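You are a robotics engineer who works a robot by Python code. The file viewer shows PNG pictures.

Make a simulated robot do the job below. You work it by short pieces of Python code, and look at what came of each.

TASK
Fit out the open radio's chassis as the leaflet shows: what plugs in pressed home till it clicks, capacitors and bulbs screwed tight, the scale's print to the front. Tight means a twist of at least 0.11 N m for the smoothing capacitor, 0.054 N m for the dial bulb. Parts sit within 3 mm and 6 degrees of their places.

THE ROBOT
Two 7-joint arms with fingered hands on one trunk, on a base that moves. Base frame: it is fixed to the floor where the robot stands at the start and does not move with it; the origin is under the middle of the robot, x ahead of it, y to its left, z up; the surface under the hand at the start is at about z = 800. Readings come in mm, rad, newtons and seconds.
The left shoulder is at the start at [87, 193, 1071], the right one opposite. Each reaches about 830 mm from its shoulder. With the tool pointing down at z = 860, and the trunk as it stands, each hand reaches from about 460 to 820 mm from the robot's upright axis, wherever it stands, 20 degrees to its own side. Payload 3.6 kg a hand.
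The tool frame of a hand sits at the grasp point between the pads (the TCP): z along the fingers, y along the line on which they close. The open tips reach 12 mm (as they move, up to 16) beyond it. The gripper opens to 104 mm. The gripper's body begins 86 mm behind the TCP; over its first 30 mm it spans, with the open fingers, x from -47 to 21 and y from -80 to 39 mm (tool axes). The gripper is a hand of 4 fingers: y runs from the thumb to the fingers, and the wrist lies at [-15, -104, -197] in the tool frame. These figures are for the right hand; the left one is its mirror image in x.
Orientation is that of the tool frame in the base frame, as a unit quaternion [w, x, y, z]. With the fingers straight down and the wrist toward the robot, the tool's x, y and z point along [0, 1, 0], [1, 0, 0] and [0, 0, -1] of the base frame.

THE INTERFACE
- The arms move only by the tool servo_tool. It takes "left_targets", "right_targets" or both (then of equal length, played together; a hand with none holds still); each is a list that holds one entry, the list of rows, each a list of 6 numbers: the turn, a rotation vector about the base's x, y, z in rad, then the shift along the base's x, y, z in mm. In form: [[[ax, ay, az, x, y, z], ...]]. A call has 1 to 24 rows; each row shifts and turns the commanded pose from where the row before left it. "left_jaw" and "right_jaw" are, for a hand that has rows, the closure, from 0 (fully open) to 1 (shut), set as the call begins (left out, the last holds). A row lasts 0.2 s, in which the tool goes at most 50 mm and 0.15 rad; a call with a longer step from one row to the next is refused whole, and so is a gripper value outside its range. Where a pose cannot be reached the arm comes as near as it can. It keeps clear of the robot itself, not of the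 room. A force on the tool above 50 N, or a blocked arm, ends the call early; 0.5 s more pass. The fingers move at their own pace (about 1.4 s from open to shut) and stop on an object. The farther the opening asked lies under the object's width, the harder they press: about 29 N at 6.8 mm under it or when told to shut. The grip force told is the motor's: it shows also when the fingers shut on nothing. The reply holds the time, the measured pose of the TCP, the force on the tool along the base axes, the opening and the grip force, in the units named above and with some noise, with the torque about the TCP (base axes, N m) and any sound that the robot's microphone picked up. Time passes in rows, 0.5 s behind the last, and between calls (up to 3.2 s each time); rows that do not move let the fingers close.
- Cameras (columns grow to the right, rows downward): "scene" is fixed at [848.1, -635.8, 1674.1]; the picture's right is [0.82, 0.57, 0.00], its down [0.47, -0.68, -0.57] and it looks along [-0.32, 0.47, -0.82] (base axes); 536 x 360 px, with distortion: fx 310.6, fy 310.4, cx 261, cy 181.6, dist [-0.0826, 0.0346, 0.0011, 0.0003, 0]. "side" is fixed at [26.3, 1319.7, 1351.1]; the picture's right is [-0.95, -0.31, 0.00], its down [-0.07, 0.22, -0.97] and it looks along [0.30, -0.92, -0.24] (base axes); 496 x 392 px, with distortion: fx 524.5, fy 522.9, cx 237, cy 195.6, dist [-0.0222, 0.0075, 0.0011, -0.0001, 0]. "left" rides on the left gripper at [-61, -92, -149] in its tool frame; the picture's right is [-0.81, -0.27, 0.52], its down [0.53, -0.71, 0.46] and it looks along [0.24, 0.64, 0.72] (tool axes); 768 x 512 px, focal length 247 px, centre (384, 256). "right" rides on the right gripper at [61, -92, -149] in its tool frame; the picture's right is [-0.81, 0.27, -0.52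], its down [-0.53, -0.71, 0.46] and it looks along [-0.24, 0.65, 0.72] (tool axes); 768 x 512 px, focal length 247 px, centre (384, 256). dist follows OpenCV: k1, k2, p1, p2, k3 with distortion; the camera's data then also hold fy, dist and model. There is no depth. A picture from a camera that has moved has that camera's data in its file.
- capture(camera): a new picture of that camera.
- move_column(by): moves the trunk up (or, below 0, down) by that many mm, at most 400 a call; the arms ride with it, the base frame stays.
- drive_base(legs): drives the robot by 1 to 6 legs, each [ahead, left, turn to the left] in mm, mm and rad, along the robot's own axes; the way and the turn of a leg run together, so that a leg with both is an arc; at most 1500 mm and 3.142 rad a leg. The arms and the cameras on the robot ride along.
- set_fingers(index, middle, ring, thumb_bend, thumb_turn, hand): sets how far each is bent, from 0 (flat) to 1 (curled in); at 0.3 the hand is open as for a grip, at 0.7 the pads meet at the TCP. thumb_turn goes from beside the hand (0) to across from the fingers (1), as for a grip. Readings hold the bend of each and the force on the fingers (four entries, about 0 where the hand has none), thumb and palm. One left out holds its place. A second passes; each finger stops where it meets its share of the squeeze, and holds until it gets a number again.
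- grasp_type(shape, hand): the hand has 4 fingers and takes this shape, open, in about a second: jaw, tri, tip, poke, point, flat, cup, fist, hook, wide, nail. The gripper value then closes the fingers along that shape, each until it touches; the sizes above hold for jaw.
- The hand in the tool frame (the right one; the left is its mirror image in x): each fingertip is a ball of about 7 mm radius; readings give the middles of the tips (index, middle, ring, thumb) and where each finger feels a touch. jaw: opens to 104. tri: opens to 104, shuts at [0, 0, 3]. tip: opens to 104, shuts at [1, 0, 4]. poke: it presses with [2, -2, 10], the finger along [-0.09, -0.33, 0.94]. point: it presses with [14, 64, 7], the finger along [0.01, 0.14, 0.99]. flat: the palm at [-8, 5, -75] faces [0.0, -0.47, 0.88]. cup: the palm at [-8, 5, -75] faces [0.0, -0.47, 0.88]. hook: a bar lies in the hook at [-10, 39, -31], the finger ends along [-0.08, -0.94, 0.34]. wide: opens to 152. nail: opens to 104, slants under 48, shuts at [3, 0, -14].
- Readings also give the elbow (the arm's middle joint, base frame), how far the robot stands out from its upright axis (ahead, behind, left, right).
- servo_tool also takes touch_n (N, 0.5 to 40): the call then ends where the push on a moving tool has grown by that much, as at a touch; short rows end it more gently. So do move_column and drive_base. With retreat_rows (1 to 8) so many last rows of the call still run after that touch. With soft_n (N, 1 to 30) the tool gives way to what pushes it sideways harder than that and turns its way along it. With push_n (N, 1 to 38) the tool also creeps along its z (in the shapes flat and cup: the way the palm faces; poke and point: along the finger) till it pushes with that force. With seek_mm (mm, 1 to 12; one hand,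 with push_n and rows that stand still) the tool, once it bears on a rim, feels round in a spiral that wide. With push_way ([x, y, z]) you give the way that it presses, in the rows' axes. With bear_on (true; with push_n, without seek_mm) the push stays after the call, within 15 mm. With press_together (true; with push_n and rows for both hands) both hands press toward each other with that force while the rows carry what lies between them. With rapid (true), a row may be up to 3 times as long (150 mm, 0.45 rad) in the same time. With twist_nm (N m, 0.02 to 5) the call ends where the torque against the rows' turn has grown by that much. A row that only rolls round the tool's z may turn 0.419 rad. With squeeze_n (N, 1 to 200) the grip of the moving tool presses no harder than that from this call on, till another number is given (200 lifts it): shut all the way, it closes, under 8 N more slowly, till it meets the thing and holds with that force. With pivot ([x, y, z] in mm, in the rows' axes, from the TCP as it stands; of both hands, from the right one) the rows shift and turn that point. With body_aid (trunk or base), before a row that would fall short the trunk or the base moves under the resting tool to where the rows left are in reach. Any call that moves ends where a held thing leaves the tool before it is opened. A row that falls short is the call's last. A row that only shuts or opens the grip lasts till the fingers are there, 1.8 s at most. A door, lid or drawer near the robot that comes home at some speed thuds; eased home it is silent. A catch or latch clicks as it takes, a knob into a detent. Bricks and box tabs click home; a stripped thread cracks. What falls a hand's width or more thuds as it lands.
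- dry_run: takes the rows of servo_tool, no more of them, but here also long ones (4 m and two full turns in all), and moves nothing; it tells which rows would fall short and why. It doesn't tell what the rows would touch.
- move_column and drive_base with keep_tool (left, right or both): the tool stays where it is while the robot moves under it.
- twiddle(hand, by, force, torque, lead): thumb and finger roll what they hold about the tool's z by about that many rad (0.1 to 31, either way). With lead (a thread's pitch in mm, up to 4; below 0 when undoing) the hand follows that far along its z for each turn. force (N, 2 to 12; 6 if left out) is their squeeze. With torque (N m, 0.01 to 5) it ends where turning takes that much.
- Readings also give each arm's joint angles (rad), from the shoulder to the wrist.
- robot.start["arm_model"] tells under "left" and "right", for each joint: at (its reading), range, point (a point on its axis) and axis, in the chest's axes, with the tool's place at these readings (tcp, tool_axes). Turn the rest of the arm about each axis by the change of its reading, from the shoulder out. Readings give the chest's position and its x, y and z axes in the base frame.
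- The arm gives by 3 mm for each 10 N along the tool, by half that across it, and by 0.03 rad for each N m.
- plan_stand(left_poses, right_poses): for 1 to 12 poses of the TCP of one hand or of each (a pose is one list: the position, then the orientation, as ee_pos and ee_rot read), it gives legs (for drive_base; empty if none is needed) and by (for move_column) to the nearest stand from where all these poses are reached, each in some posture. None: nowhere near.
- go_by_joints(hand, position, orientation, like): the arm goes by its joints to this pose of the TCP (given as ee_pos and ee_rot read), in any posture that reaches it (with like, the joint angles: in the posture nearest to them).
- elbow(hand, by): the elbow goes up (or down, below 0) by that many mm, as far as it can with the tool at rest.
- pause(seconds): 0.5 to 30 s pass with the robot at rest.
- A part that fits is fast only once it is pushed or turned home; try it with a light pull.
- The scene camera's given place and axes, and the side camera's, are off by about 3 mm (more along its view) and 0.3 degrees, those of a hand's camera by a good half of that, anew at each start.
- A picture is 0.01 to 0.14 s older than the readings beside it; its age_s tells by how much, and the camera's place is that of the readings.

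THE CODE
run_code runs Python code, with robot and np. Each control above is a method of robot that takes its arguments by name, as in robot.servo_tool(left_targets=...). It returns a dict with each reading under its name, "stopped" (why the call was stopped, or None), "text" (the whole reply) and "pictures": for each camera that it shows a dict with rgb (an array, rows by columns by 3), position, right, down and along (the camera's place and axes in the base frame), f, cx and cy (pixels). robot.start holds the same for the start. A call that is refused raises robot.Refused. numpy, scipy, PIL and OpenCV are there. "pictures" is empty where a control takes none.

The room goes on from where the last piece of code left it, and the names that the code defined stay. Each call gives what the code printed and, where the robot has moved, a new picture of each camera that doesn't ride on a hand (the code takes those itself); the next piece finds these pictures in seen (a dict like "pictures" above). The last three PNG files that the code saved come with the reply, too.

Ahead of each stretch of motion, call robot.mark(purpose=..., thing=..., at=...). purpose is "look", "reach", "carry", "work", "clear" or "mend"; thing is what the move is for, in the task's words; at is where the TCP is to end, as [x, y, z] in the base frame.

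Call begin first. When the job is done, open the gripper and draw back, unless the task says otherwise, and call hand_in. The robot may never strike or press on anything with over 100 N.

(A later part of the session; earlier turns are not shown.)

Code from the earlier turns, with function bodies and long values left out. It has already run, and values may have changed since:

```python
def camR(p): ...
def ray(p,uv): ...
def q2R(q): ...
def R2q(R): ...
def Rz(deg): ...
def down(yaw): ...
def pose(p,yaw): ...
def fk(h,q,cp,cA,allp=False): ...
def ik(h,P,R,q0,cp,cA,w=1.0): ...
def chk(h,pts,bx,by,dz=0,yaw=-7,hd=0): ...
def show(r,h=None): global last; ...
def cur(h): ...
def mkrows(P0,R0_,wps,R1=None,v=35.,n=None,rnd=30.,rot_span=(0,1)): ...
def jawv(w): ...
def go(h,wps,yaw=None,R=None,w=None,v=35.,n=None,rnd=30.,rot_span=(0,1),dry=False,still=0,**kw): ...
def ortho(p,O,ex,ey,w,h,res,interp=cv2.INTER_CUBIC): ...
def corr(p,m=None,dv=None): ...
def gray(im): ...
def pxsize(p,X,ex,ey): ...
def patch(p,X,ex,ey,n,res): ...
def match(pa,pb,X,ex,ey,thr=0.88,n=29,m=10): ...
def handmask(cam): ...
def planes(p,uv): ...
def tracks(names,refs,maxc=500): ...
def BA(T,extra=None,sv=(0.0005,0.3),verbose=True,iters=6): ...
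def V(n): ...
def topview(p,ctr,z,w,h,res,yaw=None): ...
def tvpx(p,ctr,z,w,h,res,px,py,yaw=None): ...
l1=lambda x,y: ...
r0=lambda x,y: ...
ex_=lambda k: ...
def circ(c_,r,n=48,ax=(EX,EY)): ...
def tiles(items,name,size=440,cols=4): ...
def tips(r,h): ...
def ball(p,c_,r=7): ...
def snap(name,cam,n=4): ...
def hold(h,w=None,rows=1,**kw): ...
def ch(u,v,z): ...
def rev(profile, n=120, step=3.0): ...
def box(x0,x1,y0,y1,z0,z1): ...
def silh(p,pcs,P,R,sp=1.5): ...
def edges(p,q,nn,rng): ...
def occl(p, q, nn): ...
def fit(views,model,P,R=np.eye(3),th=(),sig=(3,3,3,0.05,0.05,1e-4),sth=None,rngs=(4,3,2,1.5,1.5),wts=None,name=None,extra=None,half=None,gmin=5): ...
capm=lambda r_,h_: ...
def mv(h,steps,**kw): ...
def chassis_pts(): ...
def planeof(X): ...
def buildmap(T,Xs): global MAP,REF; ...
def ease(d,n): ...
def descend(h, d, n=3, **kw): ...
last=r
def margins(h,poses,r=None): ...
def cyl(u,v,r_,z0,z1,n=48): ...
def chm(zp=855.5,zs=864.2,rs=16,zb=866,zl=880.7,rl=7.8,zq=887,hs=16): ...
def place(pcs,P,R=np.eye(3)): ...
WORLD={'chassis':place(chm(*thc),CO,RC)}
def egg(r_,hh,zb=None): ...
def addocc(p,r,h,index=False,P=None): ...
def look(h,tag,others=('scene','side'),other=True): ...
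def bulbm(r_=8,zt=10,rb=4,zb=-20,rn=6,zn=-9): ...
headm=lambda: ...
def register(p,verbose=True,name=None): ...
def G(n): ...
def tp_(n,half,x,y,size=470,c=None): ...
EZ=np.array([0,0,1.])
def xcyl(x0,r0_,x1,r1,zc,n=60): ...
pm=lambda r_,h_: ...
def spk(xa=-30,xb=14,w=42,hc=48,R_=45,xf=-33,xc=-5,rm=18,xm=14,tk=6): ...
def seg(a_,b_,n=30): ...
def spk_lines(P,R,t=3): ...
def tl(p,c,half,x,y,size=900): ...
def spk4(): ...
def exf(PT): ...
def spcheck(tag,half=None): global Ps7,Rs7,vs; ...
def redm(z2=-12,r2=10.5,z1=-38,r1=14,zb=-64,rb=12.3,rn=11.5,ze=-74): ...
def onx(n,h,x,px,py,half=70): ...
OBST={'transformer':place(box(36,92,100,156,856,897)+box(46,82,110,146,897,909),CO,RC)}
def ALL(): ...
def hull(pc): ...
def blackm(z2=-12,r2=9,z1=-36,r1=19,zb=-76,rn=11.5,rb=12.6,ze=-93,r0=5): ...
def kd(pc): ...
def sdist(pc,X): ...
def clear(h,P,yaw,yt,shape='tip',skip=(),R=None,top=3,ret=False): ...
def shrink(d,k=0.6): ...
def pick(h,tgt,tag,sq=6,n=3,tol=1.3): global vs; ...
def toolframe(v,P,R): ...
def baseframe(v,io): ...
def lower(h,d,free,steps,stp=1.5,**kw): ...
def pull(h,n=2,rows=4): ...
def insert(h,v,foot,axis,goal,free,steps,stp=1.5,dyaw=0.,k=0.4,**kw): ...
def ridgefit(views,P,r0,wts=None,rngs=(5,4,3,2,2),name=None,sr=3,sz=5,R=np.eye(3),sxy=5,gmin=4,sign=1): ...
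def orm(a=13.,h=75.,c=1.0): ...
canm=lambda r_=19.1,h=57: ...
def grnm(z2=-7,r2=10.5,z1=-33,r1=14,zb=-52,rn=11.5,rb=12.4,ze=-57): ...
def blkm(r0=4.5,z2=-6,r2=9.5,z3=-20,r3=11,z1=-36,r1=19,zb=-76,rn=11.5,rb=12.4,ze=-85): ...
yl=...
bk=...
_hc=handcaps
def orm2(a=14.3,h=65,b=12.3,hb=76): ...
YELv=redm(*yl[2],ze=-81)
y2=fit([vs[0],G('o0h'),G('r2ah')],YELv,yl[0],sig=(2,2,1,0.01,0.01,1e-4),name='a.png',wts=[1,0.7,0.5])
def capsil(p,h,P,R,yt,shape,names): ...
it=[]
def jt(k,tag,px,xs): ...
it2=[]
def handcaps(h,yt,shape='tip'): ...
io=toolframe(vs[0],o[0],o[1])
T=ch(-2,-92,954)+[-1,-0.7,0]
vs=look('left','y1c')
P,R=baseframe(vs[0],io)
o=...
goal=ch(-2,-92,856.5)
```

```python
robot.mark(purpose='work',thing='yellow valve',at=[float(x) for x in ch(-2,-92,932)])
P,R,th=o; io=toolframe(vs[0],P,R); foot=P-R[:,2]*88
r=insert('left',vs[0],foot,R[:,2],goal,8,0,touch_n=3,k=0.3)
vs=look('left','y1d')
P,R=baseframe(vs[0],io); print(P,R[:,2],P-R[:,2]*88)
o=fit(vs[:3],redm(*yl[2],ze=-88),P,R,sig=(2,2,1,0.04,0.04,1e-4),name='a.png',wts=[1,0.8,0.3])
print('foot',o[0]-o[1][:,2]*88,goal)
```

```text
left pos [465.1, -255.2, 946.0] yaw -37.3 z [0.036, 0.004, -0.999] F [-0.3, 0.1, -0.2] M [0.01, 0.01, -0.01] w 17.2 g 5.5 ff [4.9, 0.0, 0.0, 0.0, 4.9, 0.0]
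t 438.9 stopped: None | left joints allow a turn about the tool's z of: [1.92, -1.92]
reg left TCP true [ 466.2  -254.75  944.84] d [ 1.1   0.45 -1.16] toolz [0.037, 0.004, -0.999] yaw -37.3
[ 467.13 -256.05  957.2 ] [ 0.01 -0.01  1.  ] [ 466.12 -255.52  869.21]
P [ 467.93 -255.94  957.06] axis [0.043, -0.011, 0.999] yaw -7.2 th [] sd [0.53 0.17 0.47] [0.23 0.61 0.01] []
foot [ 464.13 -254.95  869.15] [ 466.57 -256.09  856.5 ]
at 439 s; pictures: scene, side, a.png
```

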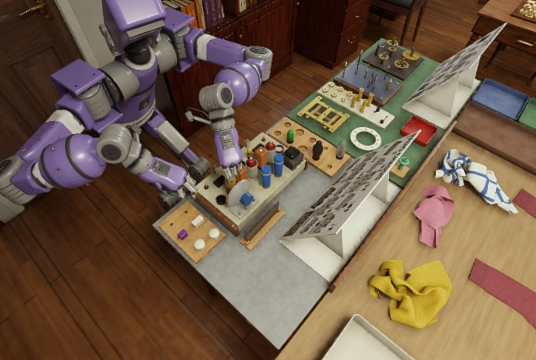

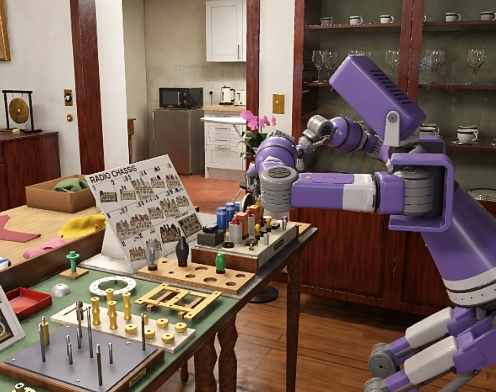

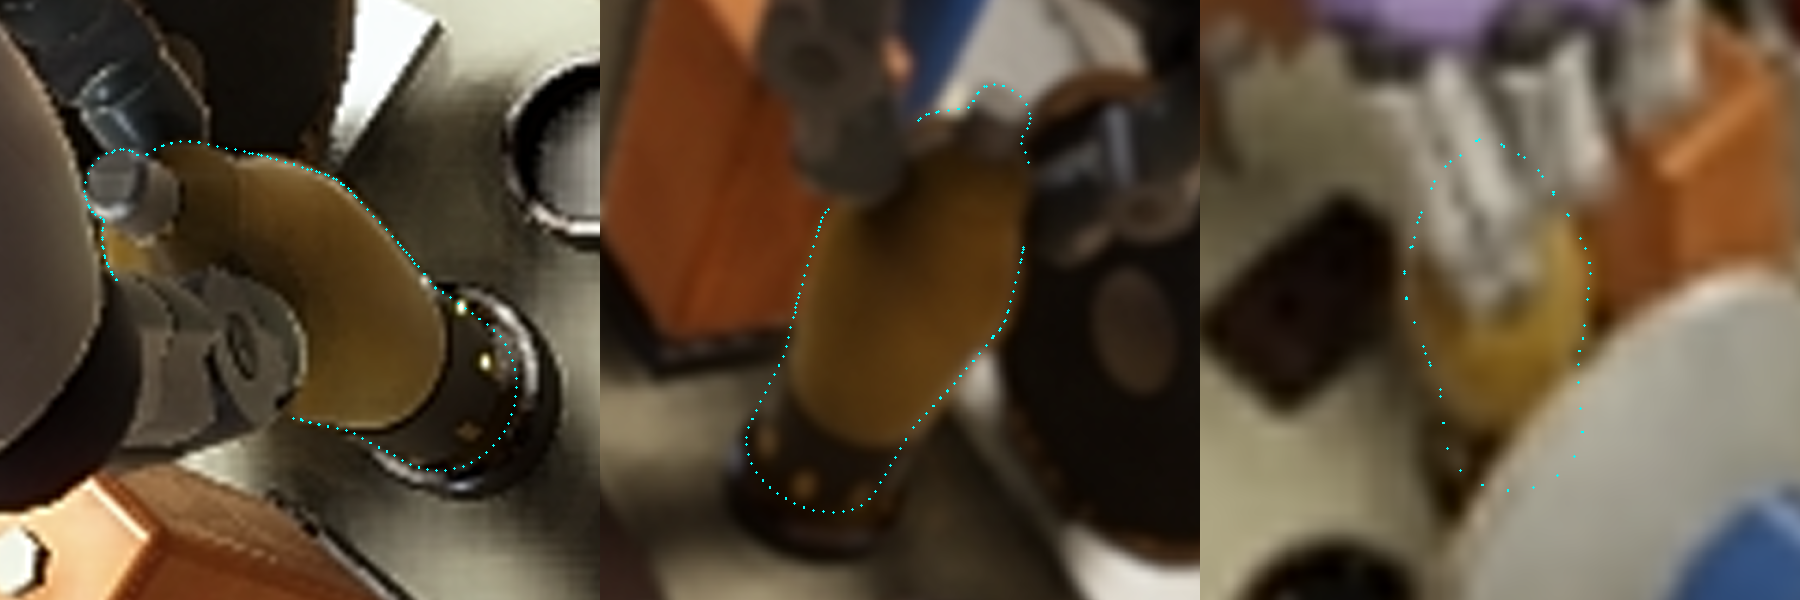

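```python
def glass(z2=-12.1,r2=9.9,z1=-36.4,r1=16.0,zb=-72.3,rn=10.9):
    return rev([(0,3.6),(-1,4.2),(-6,4.2)],40)+rev([(-6,5),(z2,r2),((z1+z2)/2,(r1+r2)/2+0.35),(z1,r1),((z1+zb)/2,(r1+rn)/2+0.3),(zb,rn)],60)
g0=fit([G('y1ah'),G('o0h'),G('r2ah'),G('r1ah')],glass,y2[0],th=(-12.1,9.9,-36.4,16,-72.3,10.9),sth=(1,0.5,2,0.5,3,1),sig=(2,2,1,0.02,0.02,1e-4),name='b.png',wts=[1,1,0.7,0.7])
GY=glass(*g0[2])
P,R=baseframe(vs[0],io)
o=fit(vs[:2],GY,P,R,sig=(2,2,1,0.04,0.04,1e-4),name='a.png',wts=[1,0.8],gmin=3)
print('foot',o[0]-o[1][:,2]*88,goal)
```

```text
P [433.62 130.96 894.83] axis [0.002, 0.001, 1.0] yaw -0.0 th [-12.37   9.75 -37.19  15.96 -69.35  12.01] sd [0.16 0.13 0.32] [0.18 0.2  0.01] [0.51 0.21 0.65 0.09 0.73 0.22]
P [ 467.23 -255.87  957.54] axis [-0.003, -0.005, 1.0] yaw -7.2 th [] sd [0.49 0.18 0.46] [0.28 0.41 0.01] []
foot [ 467.46 -255.46  869.54] [ 466.57 -256.09  856.5 ]
at 439 s; pictures: b.png, a.png
```

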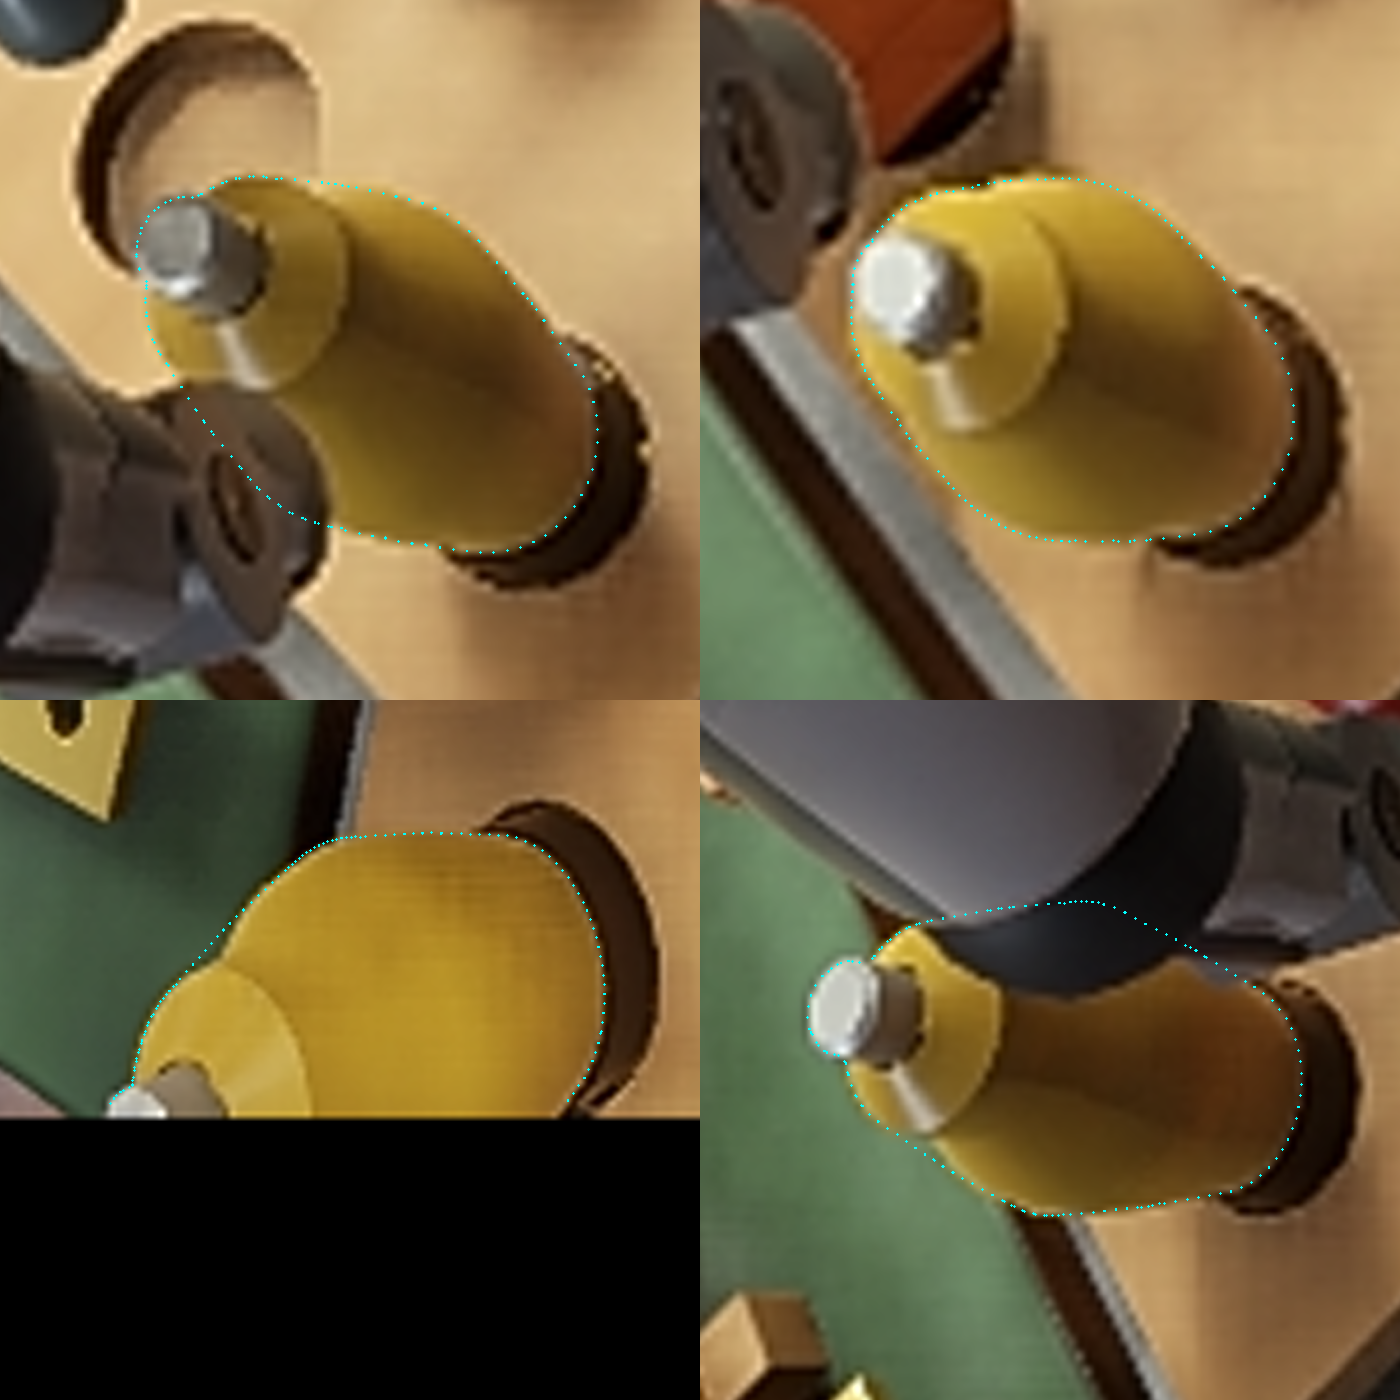

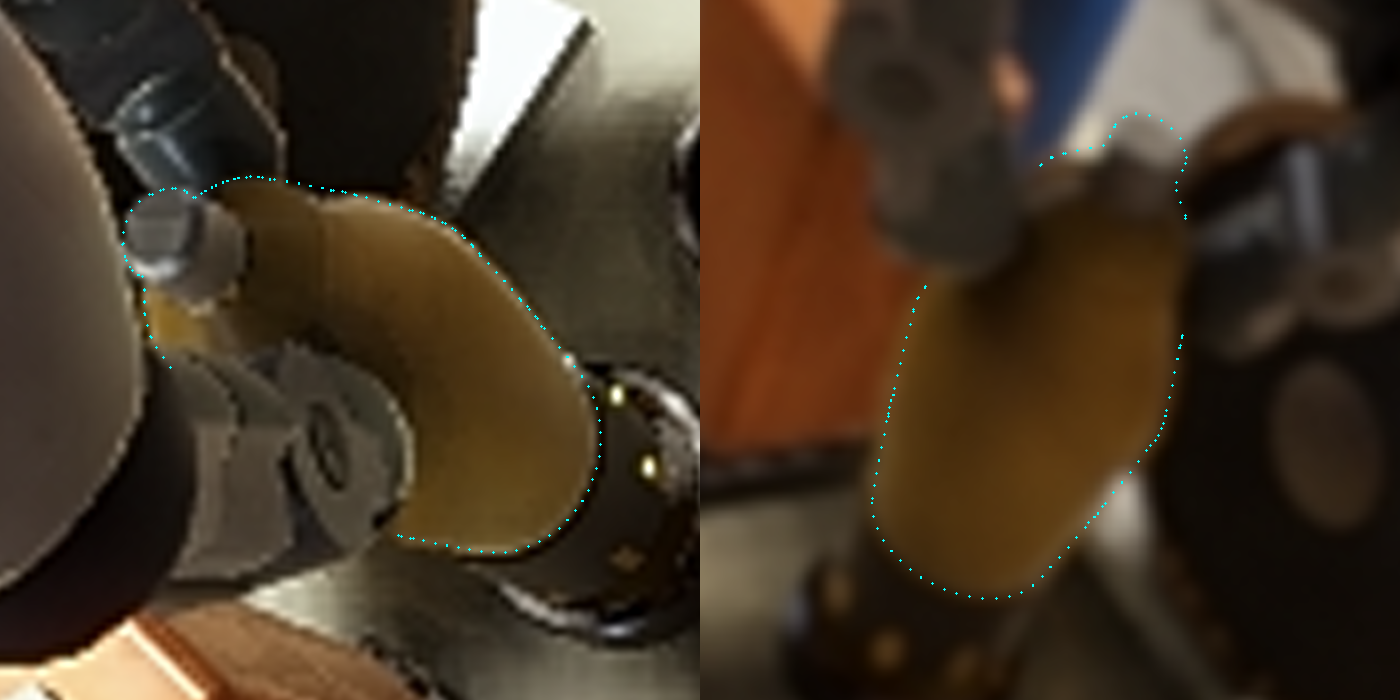

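```python
io=toolframe(vs[0],o[0],o[1]); z0=last['left_ee_pos'][2]
r=mv('left',[(-0.3,-0.25,-1.5)]+[(0,0,-1.5)]*11,touch_n=3.5)
print('sank',z0-r['left_ee_pos'][2])
vs=look('left','y1e')
P,R=baseframe(vs[0],io)
o=fit(vs[:2],GY,P,R,sig=(2,2,1,0.04,0.04,1e-4),name='a.png',wts=[1,0.8],gmin=3)
print('foot',o[0]-o[1][:,2]*88,goal)
```

```text
left pos [465.0, -256.5, 940.8] yaw -37.3 z [0.036, 0.004, -0.999] F [-0.2, 0.0, 1.3] M [-0.03, 0.0, 0.02] w 17.2 g 6.0 ff [5.2, 0.1, 0.1, 0.0, 5.2, 0.0]
t 440.6 stopped: stopped in row 6 (left hand): the force on the tool changed by as much as was asked; the commanded pose now lies on the row's line, as far along as the tool got | left joints allow a turn about the tool's z of: [1.92, -1.92] / stopped in row 6 (left hand): the force on the tool changed by as much as was asked; the commanded pose now lies on the row's line, as far along as the tool got
sank 5.2000000000000455
reg left TCP true [ 465.87 -254.97  941.67] d [0.87 1.53 0.87] toolz [0.039, 0.004, -0.999] yaw -37.4
P [ 466.94 -256.27  954.4 ] axis [-0.012, -0.012, 1.0] yaw -7.2 th [] sd [0.48 0.18 0.44] [0.29 0.39 0.01] []
foot [ 467.96 -255.23  866.41] [ 466.57 -256.09  856.5 ]
at 441 s; pictures: scene, side, a.png
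```

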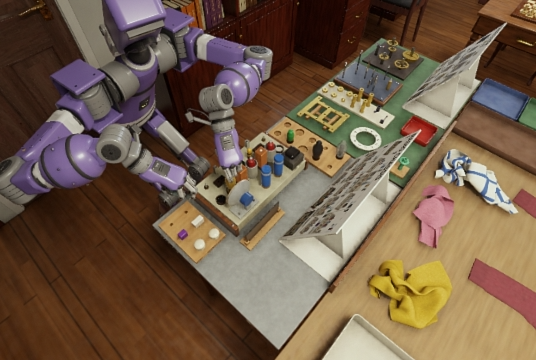

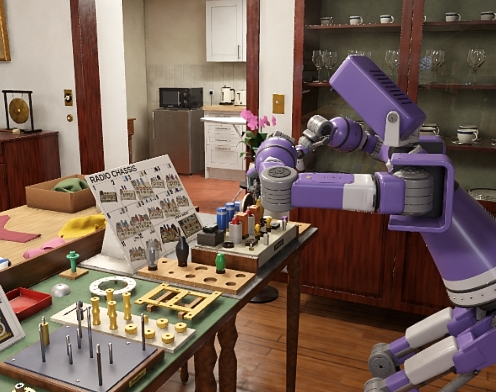

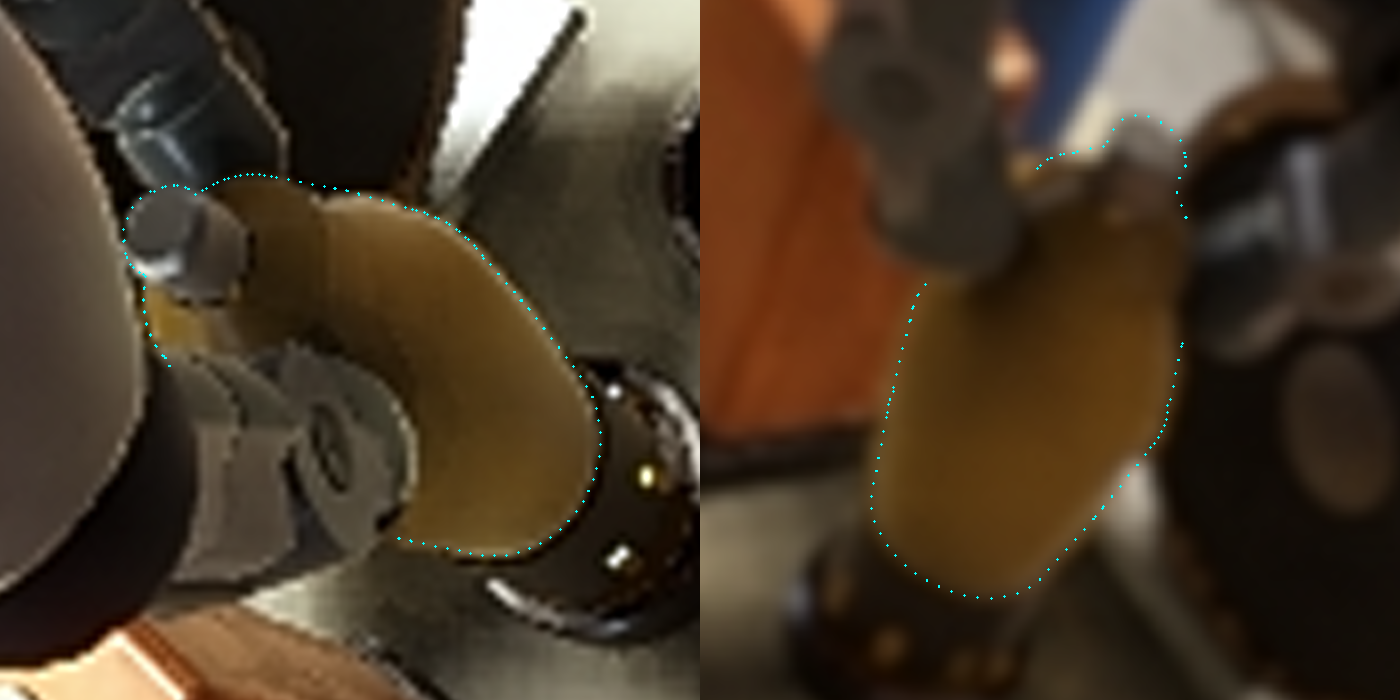

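```python
z0=last['left_ee_pos'][2]
r=mv('left',[(0,0,2),(-1.1,-0.7,0.3),(0,0,-0.5)]+[(0,0,-1.5)]*10,touch_n=3.5)
print('sank',z0-r['left_ee_pos'][2])
vs=look('left','y1f')
P,R=baseframe(vs[0],io)
o=fit(vs[:2],GY,P,R,sig=(2,2,1,0.04,0.04,1e-4),name='a.png',wts=[1,0.8],gmin=3)
print('foot',o[0]-o[1][:,2]*89.5,goal)
```

```text
left pos [464.3, -254.6, 933.3] yaw -37.3 z [0.038, 0.003, -0.999] F [0.8, -0.4, 1.3] M [0.01, 0.0, 0.0] w 17.3 g 5.9 ff [5.3, 0.0, 0.0, 0.0, 5.0, 0.0]
t 443.7 stopped: stopped in row 13 (left hand): the force on the tool changed by as much as was asked; the commanded pose now lies on the row's line, as far along as the tool got | left joints allow a turn about the tool's z of: [1.92, -1.92] / heard: snap / stopped in row 13 (left hand): the force on the tool changed by as much as was asked; the commanded pose now lies on the row's line, as far along as the tool got
sank 7.5
reg left TCP true [ 465.28 -255.31  932.85] d [ 0.98 -0.71 -0.45] toolz [0.039, 0.001, -0.999] yaw -37.3
P [ 466.77 -256.22  945.4 ] axis [0.005, 0.003, 1.0] yaw -7.2 th [] sd [0.56 0.21 0.51] [0.31 0.42 0.01] []
foot [ 466.36 -256.48  855.9 ] [ 466.57 -256.09  856.5 ]
at 444 s; pictures: scene, side, a.png
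```

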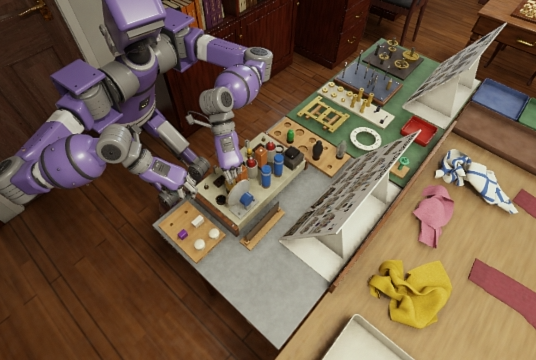

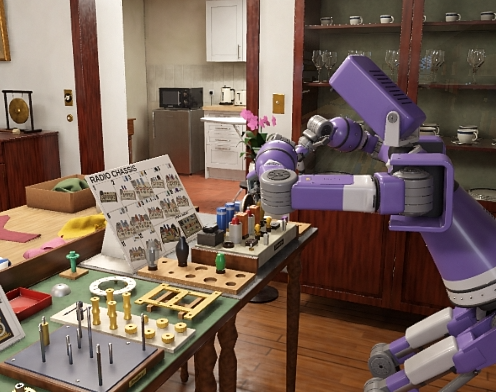

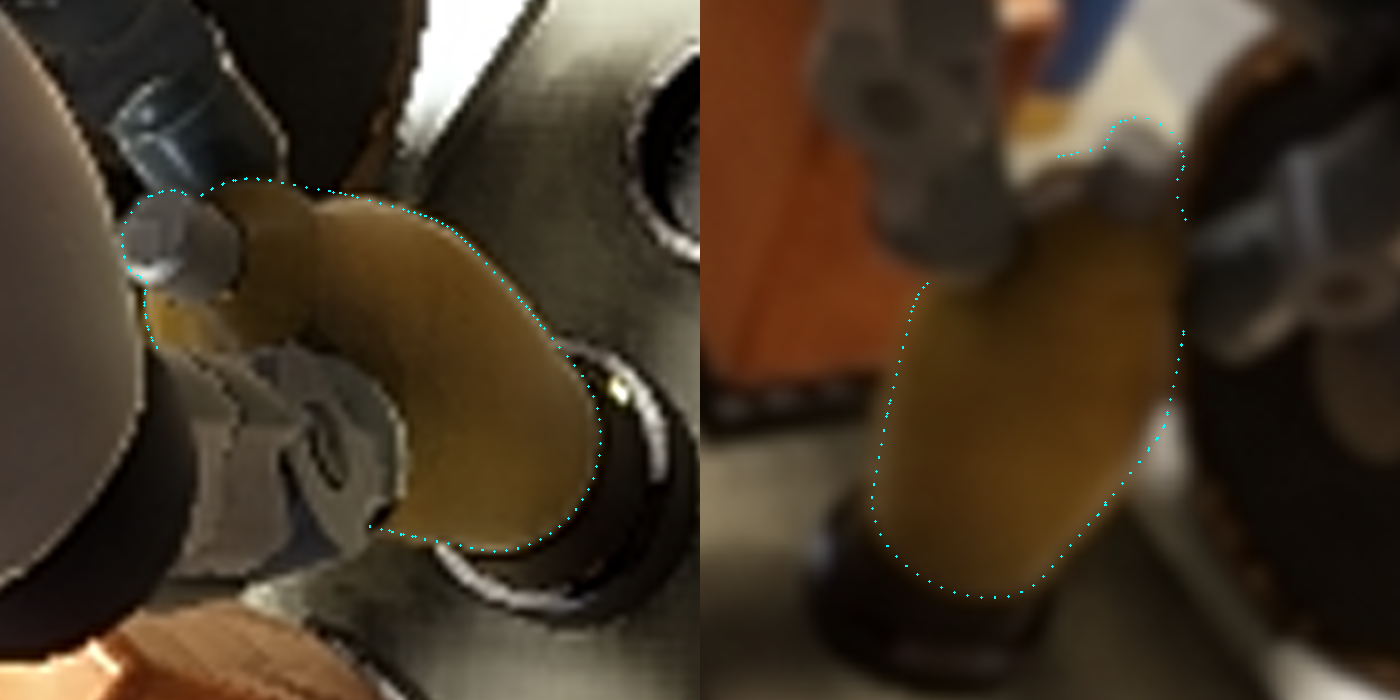

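```python
z0=last['left_ee_pos'][2]; r=pull('left',n=1.5)
assert r['left_ee_pos'][2]-z0<3 and r['left_ft_force'][2]<-0.8
WORLD['yelP']=place(glass(*g0[2])+rev([(-69.4,12.4),(-82,12.4)],60),ch(-2,-92,945.6))
robot.mark(purpose='clear',thing='yellow valve',at=[465,-255,985])
r=hold('left',w=30)
robot.mark(purpose='reach',thing='black valve',at=[604,49,892])
P,_=cur('left')
r=go('left',[P+[0,0,58],(603,48.2,985),(603,48.2,916)],yaw=-25,rnd=30,v=34,rot_span=(0.15,0.85))
vs=look('left','k3a',others=('scene',),other=False)
def blk2(r0=5.2,z2=-5,r2=9.4,z3=-15,r3=10,z4=-23,r4=16,z1=-36,r1=18.7,z5=-56,r5=16.7,zb=-74,rn=12):
    return rev([(0,r0),(z2,r2),(z3,r3)],50)+rev([(z3,r3),(z4,r4),(z1,r1),(z5,r5),(zb,rn)],60)
b2=fit([vs[0],G('r2ah'),G('o2ah'),G('o1ah'),G('r2b2h'),G('y1ah')],blk2,bk[0],th=(5.2,-5,9.4,-16,10,-25,15.5,-36,18.7,-56,16.7,-76,12),sth=(1,1.5,1,3,1,3,2,3,1,3,1,3,1),sig=(2,2,1,0.01,0.01,1e-4),name='a.png',wts=[1,1,0.3,0.5,1,0.5])
print(b2[0]-vs[0]['tcp'])
```

```text
left pos [464.4, -255.6, 935.1] yaw -37.3 z [0.038, 0.003, -0.999] F [0.1, 0.4, -1.8] M [0.02, 0.0, 0.03] w 16.7 g 5.9 ff [4.4, 0.0, 0.0, 0.1, 3.9, 0.0]
t 444.6 stopped: None | left joints allow a turn about the tool's z of: [1.92, -1.92]
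rose 1.8 mm, force z -1.8
left pos [464.6, -256.3, 934.8] yaw -37.3 z [0.038, 0.003, -0.999] F [-0.9, 0.2, 0.9] M [-0.01, 0.01, 0.01] w 28.9 g 0.0 ff [0.0, 0.0, 0.0, 0.0, 0.0, 0.1]
t 446.1 stopped: None | left joints allow a turn about the tool's z of: [1.92, -1.92]
left pos [602.1, 48.2, 915.8] yaw -25.2 z [0.003, 0.002, -1.0] F [0.0, -0.7, -0.7] M [-0.02, -0.03, 0.02] w 28.9 g 0.1 ff [0.0, 0.1, 0.0, 0.0, 0.0, 0.0]
t 450.0 stopped: None | left joints allow a turn about the tool's z of: [0.873, -2.094]
reg left TCP true [602.19  48.62 915.53] d [ 0.09  0.42 -0.27] toolz [0.005, -0.001, -1.0] yaw -25.2
P [604.09  49.19 900.73] axis [-0.004, -0.001, 1.0] yaw -0.0 th [  5.68  -5.57   9.76 -16.51  10.12 -27.57  17.62 -37.03  18.58 -53.26  17.42 -75.15  11.82] sd [0.41 0.12 0.63] [0.15 0.46 0.01] [0.52 0.66 0.12 1.93 0.57 0.71 0.13 1.02 0.09 1.01 0.15 1.39 0.47]
[  1.9    0.56 -14.8 ]
at 450 s; pictures: scene, side, a.png
```

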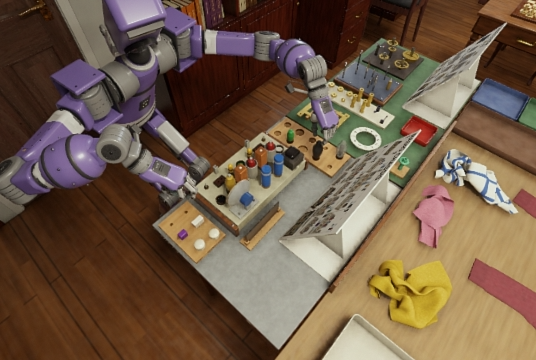

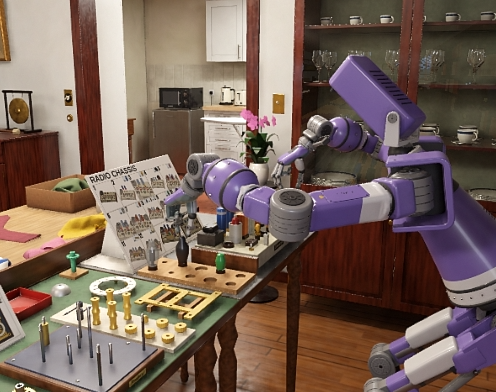

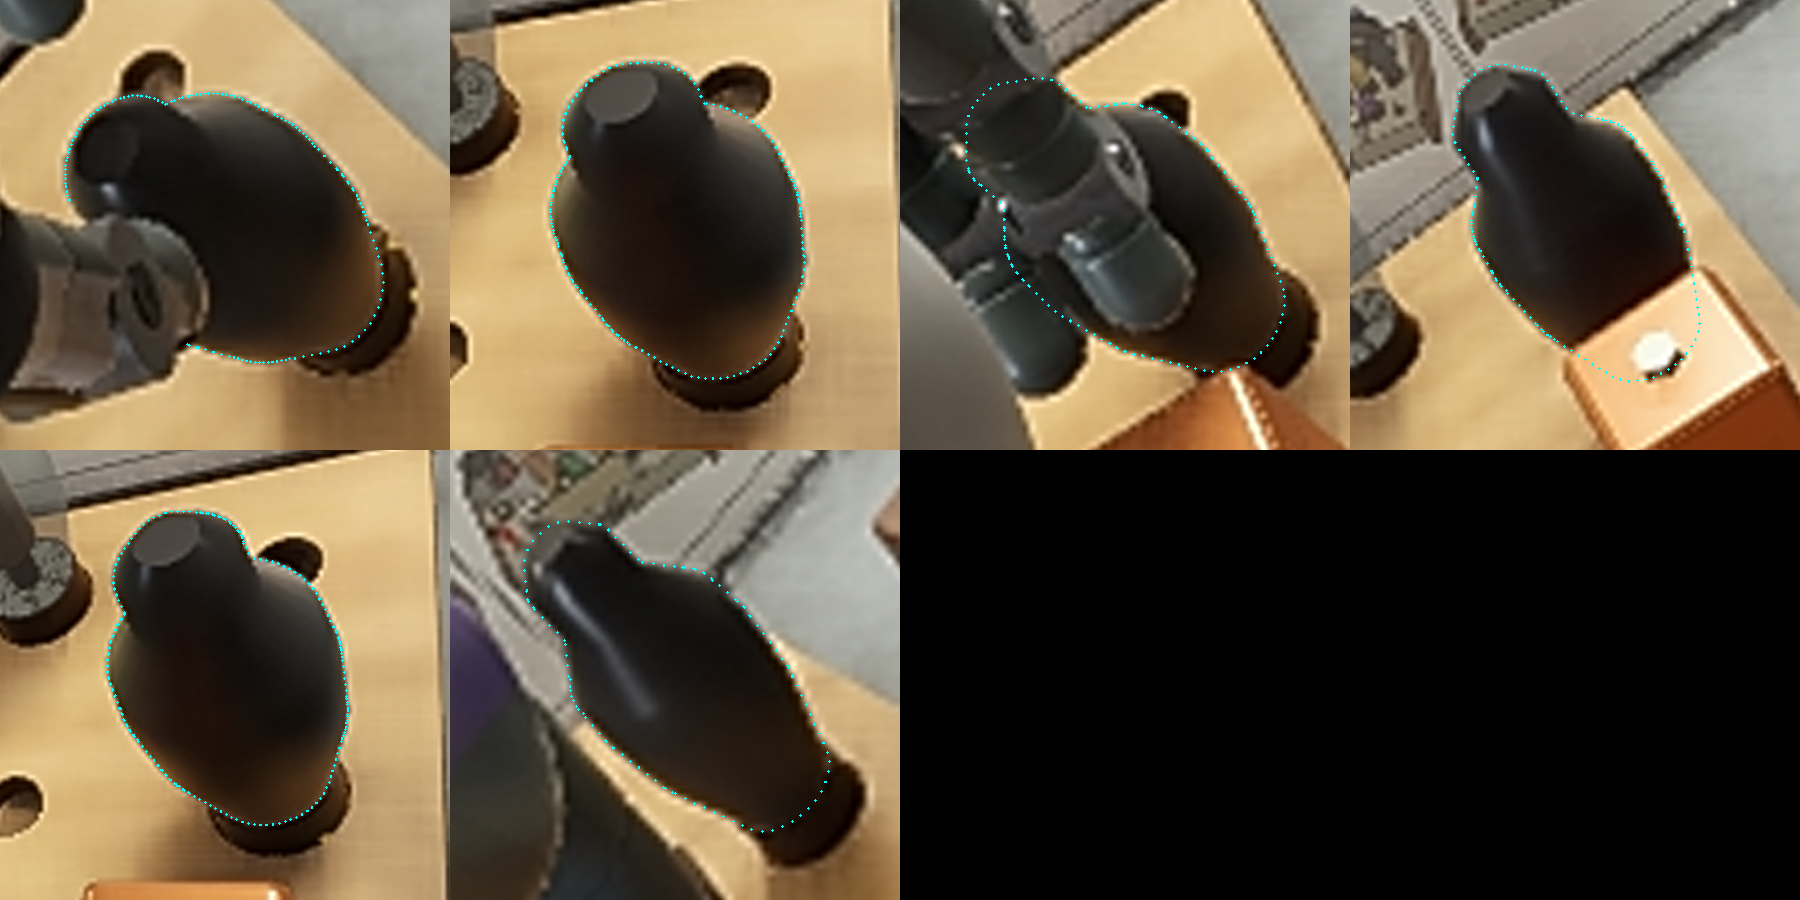

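```python
print(last['left_fingertips'])
GB=blk2(*b2[2])
r=pick('left',(604.1,49.2,892.0),'k3b',sq=6)
o=fit([vs[0]],GB,b2[0],np.eye(3),sig=(1.5,1.5,0.3,0.03,0.03,1e-4),name='a.png')
io=toolframe(vs[0],o[0],o[1]); print(io[0])
```

```text
[[-0.5, 21.9, 3.8], [8.5, -4.8, -47.4], [24.8, -7.2, -55.7], [0.6, -23.4, 2.6]]
left pos [602.4, 47.1, 893.7] yaw -25.2 z [0.006, -0.001, -1.0] F [0.3, -0.3, 1.3] M [0.0, 0.01, -0.01] w 28.9 g 0.1 ff [0.0, 0.0, 0.0, 0.0, 0.0, 0.1]
t 451.0 stopped: None | left joints allow a turn about the tool's z of: [0.873, -2.094]
reg left TCP true [602.9   48.56 893.66] d [ 0.5   1.46 -0.04] toolz [0.006, -0.002, -1.0] yaw -25.2
left over [ 1.2   0.64 -1.66]
left pos [602.3, 48.7, 892.7] yaw -25.2 z [0.004, 0.0, -1.0] F [1.6, 0.1, 0.8] M [-0.05, 0.0, -0.01] w 20.2 g 6.3 ff [4.8, 0.1, 0.0, 0.1, 4.7, 0.1]
t 453.0 stopped: None | left joints allow a turn about the tool's z of: [0.873, -2.094]
[[-0.1, 15.9, 4.7], [7.8, -3.2, -58.2], [24.5, -4.9, -65.2], [0.3, -17.8, 3.2]]
reg left TCP true [603.62  49.18 892.88] d [1.32 0.48 0.18] toolz [0.006, -0.001, -1.0] yaw -25.2
P [602.09  50.14 900.59] axis [-0.025, 0.009, 1.0] yaw 0.0 th [] sd [0.33 0.29 0.29] [0.39 0.3  0.01] []
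[ 0.23 -1.75 -7.72]
at 453 s; pictures: scene, side, a.png
```

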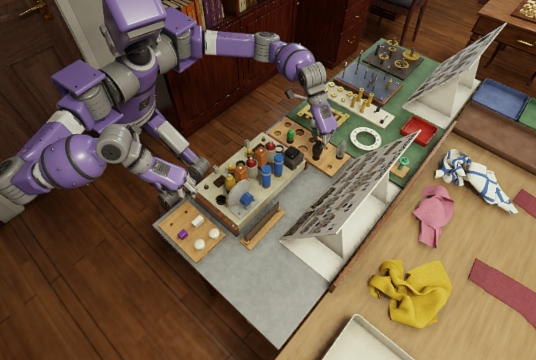

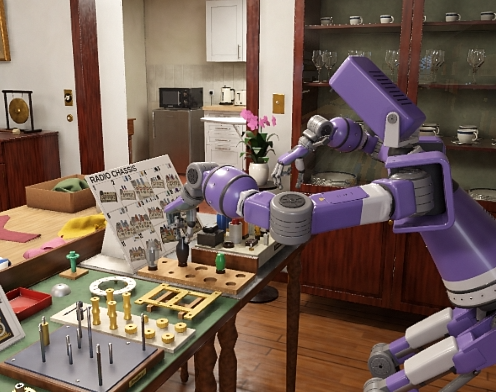

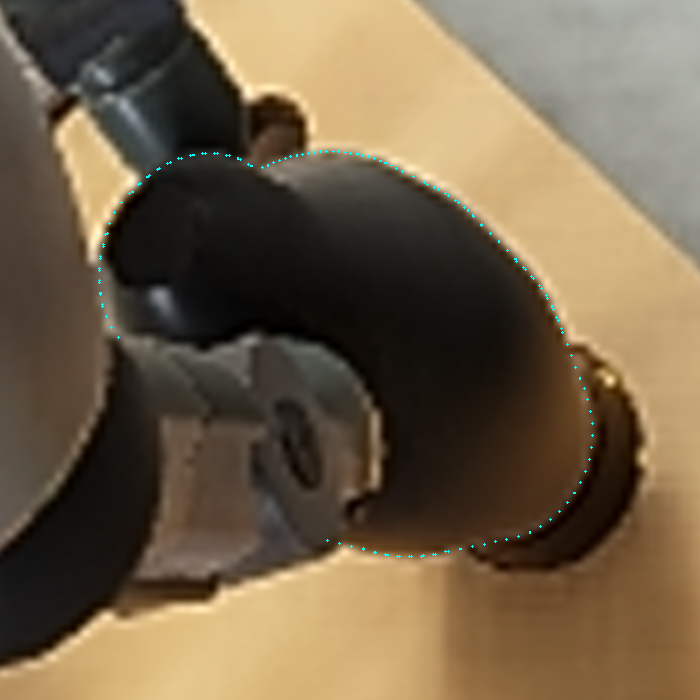

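```python
del OBST['blk']
robot.mark(purpose='carry',thing='black valve',at=[float(x) for x in ch(-2,-138,944)])
P,_=cur('left'); T=ch(-2,-138,964)+[-1.2,0.3,0]
r=go('left',[P+[0,0,60],(580,10,1054),(T[0],T[1],1058),T],yaw=-33,rnd=35,v=30)
vs=look('left','k3c')
P,R=baseframe(vs[0],io); print(P,R[:,2],P-R[:,2]*95.4)
o=fit(vs[:2],GB,P,R,sig=(2,2,1,0.04,0.04,1e-4),name='a.png',wts=[1,0.8],gmin=3)
goal=ch(-2,-138,856.5); print('foot',o[0]-o[1][:,2]*95.4,goal)
BB=GB+rev([(-75,12.4),(-95.4,12.4)],60)
o2=fit(vs[:2],BB,P,R,sig=(2,2,1,0.04,0.04,1e-4),name='b.png',wts=[1,0.8],gmin=3); print('foot',o2[0]-o2[1][:,2]*95.4)
```

```text
left pos [461.6, -300.4, 964.9] yaw -32.9 z [0.001, 0.003, -1.0] F [0.9, 0.0, -0.4] M [-0.06, 0.03, 0.04] w 20.1 g 6.5 ff [4.5, 0.1, 0.1, 0.0, 4.5, 0.1]
t 458.3 stopped: None | left joints allow a turn about the tool's z of: [1.571, -1.396]
reg left TCP true [ 462.8  -299.35  964.48] d [ 1.2   1.05 -0.42] toolz [0.001, -0.001, -1.0] yaw -32.9
[ 461.44 -298.21  972.2 ] [-0.02  0.01  1.  ] [ 463.23 -299.2   876.82]
P [ 461.95 -298.59  971.61] axis [-0.008, 0.007, 1.0] yaw -7.7 th [] sd [0.64 0.24 0.63] [0.35 0.46 0.01] []
foot [ 462.71 -299.3   876.22] [ 460.99 -301.75  856.5 ]
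P [ 462.28 -298.46  971.28] axis [-0.006, 0.012, 1.0] yaw -7.7 th [] sd [0.56 0.2  0.59] [0.24 0.33 0.01] []
foot [ 462.87 -299.62  875.88]
at 458 s; pictures: scene, side, a.png, b.png
```

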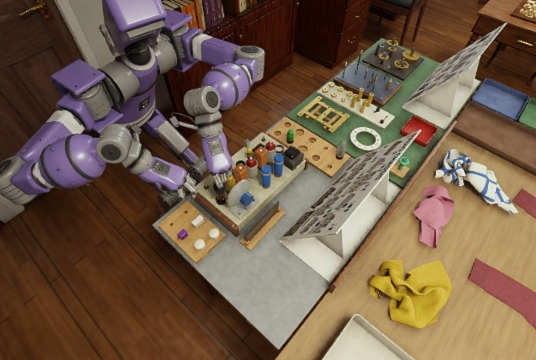

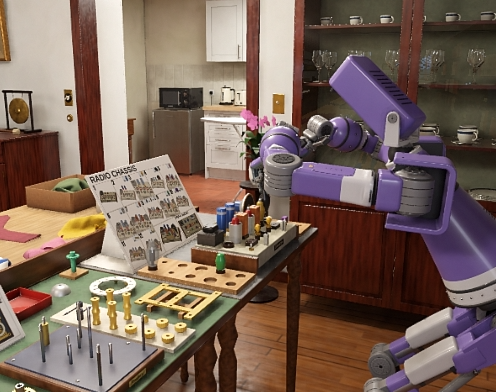

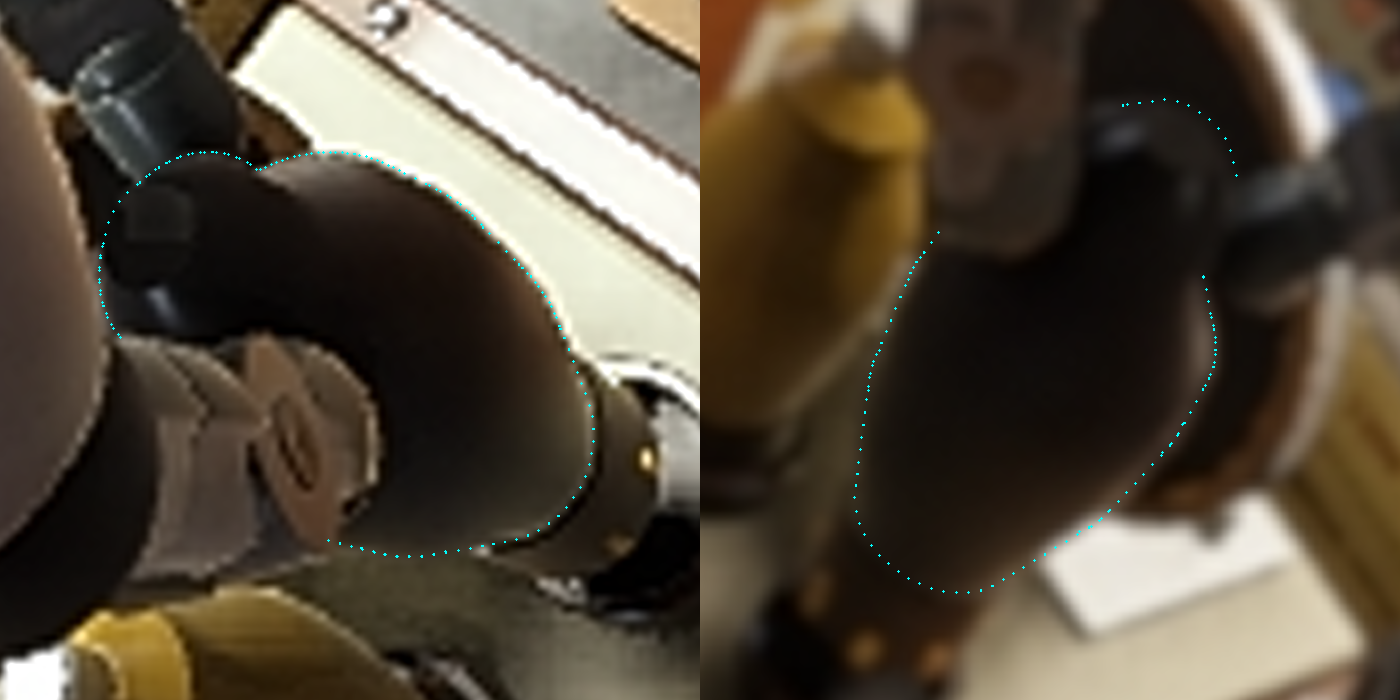

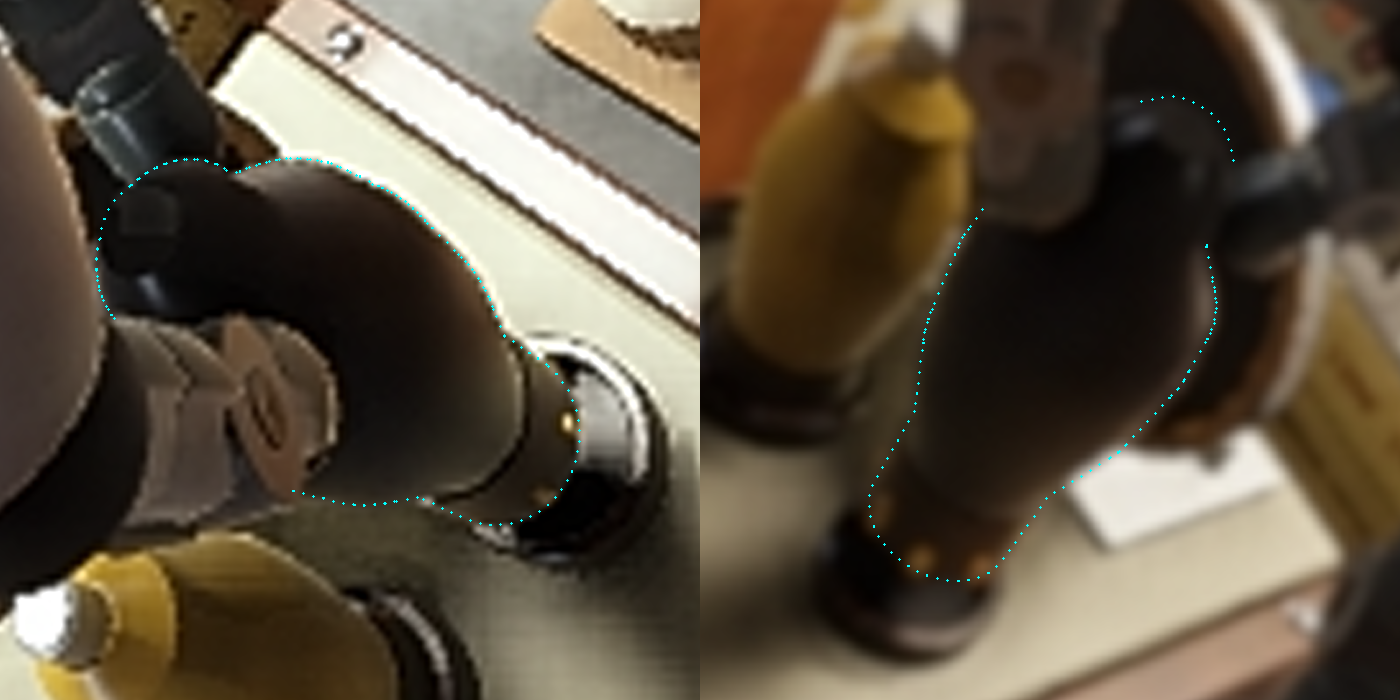

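```python
robot.mark(purpose='work',thing='black valve',at=[float(x) for x in ch(-2,-138,944)])
P,R,th=o2; io=toolframe(vs[0],P,R); foot=P-R[:,2]*95.4
r=insert('left',vs[0],foot,EZ,goal,7.5,0,touch_n=3,k=0.4)
vs=look('left','k3d',others=())
P,R=baseframe(vs[0],io); print(P,R[:,2],P-R[:,2]*95.4)
o2=fit(vs[:2],BB,P,R,sig=(2,2,1,0.02,0.02,1e-4),name='b.png',wts=[1,0.8],gmin=3); print('foot',o2[0]-o2[1][:,2]*95.4,goal)
```

```text
left pos [459.5, -301.6, 957.2] yaw -32.9 z [0.001, 0.003, -1.0] F [0.1, -0.2, -0.5] M [0.0, 0.02, 0.01] w 20.1 g 5.8 ff [4.3, 0.0, 0.0, 0.0, 4.5, 0.1]
t 459.2 stopped: None | left joints allow a turn about the tool's z of: [1.571, -1.222]
reg left TCP true [ 460.42 -301.47  956.87] d [ 0.92  0.13 -0.33] toolz [-0.0, 0.001, -1.0] yaw -32.9
[ 459.91 -300.58  963.66] [-0.    0.01  1.  ] [ 460.38 -301.6   868.27]
P [ 460.23 -300.58  963.24] axis [-0.001, 0.009, 1.0] yaw -7.7 th [] sd [0.55 0.22 0.58] [0.27 0.35 0.01] []
foot [ 460.36 -301.47  867.85] [ 460.99 -301.75  856.5 ]
at 459 s; pictures: scene, side, b.png
```

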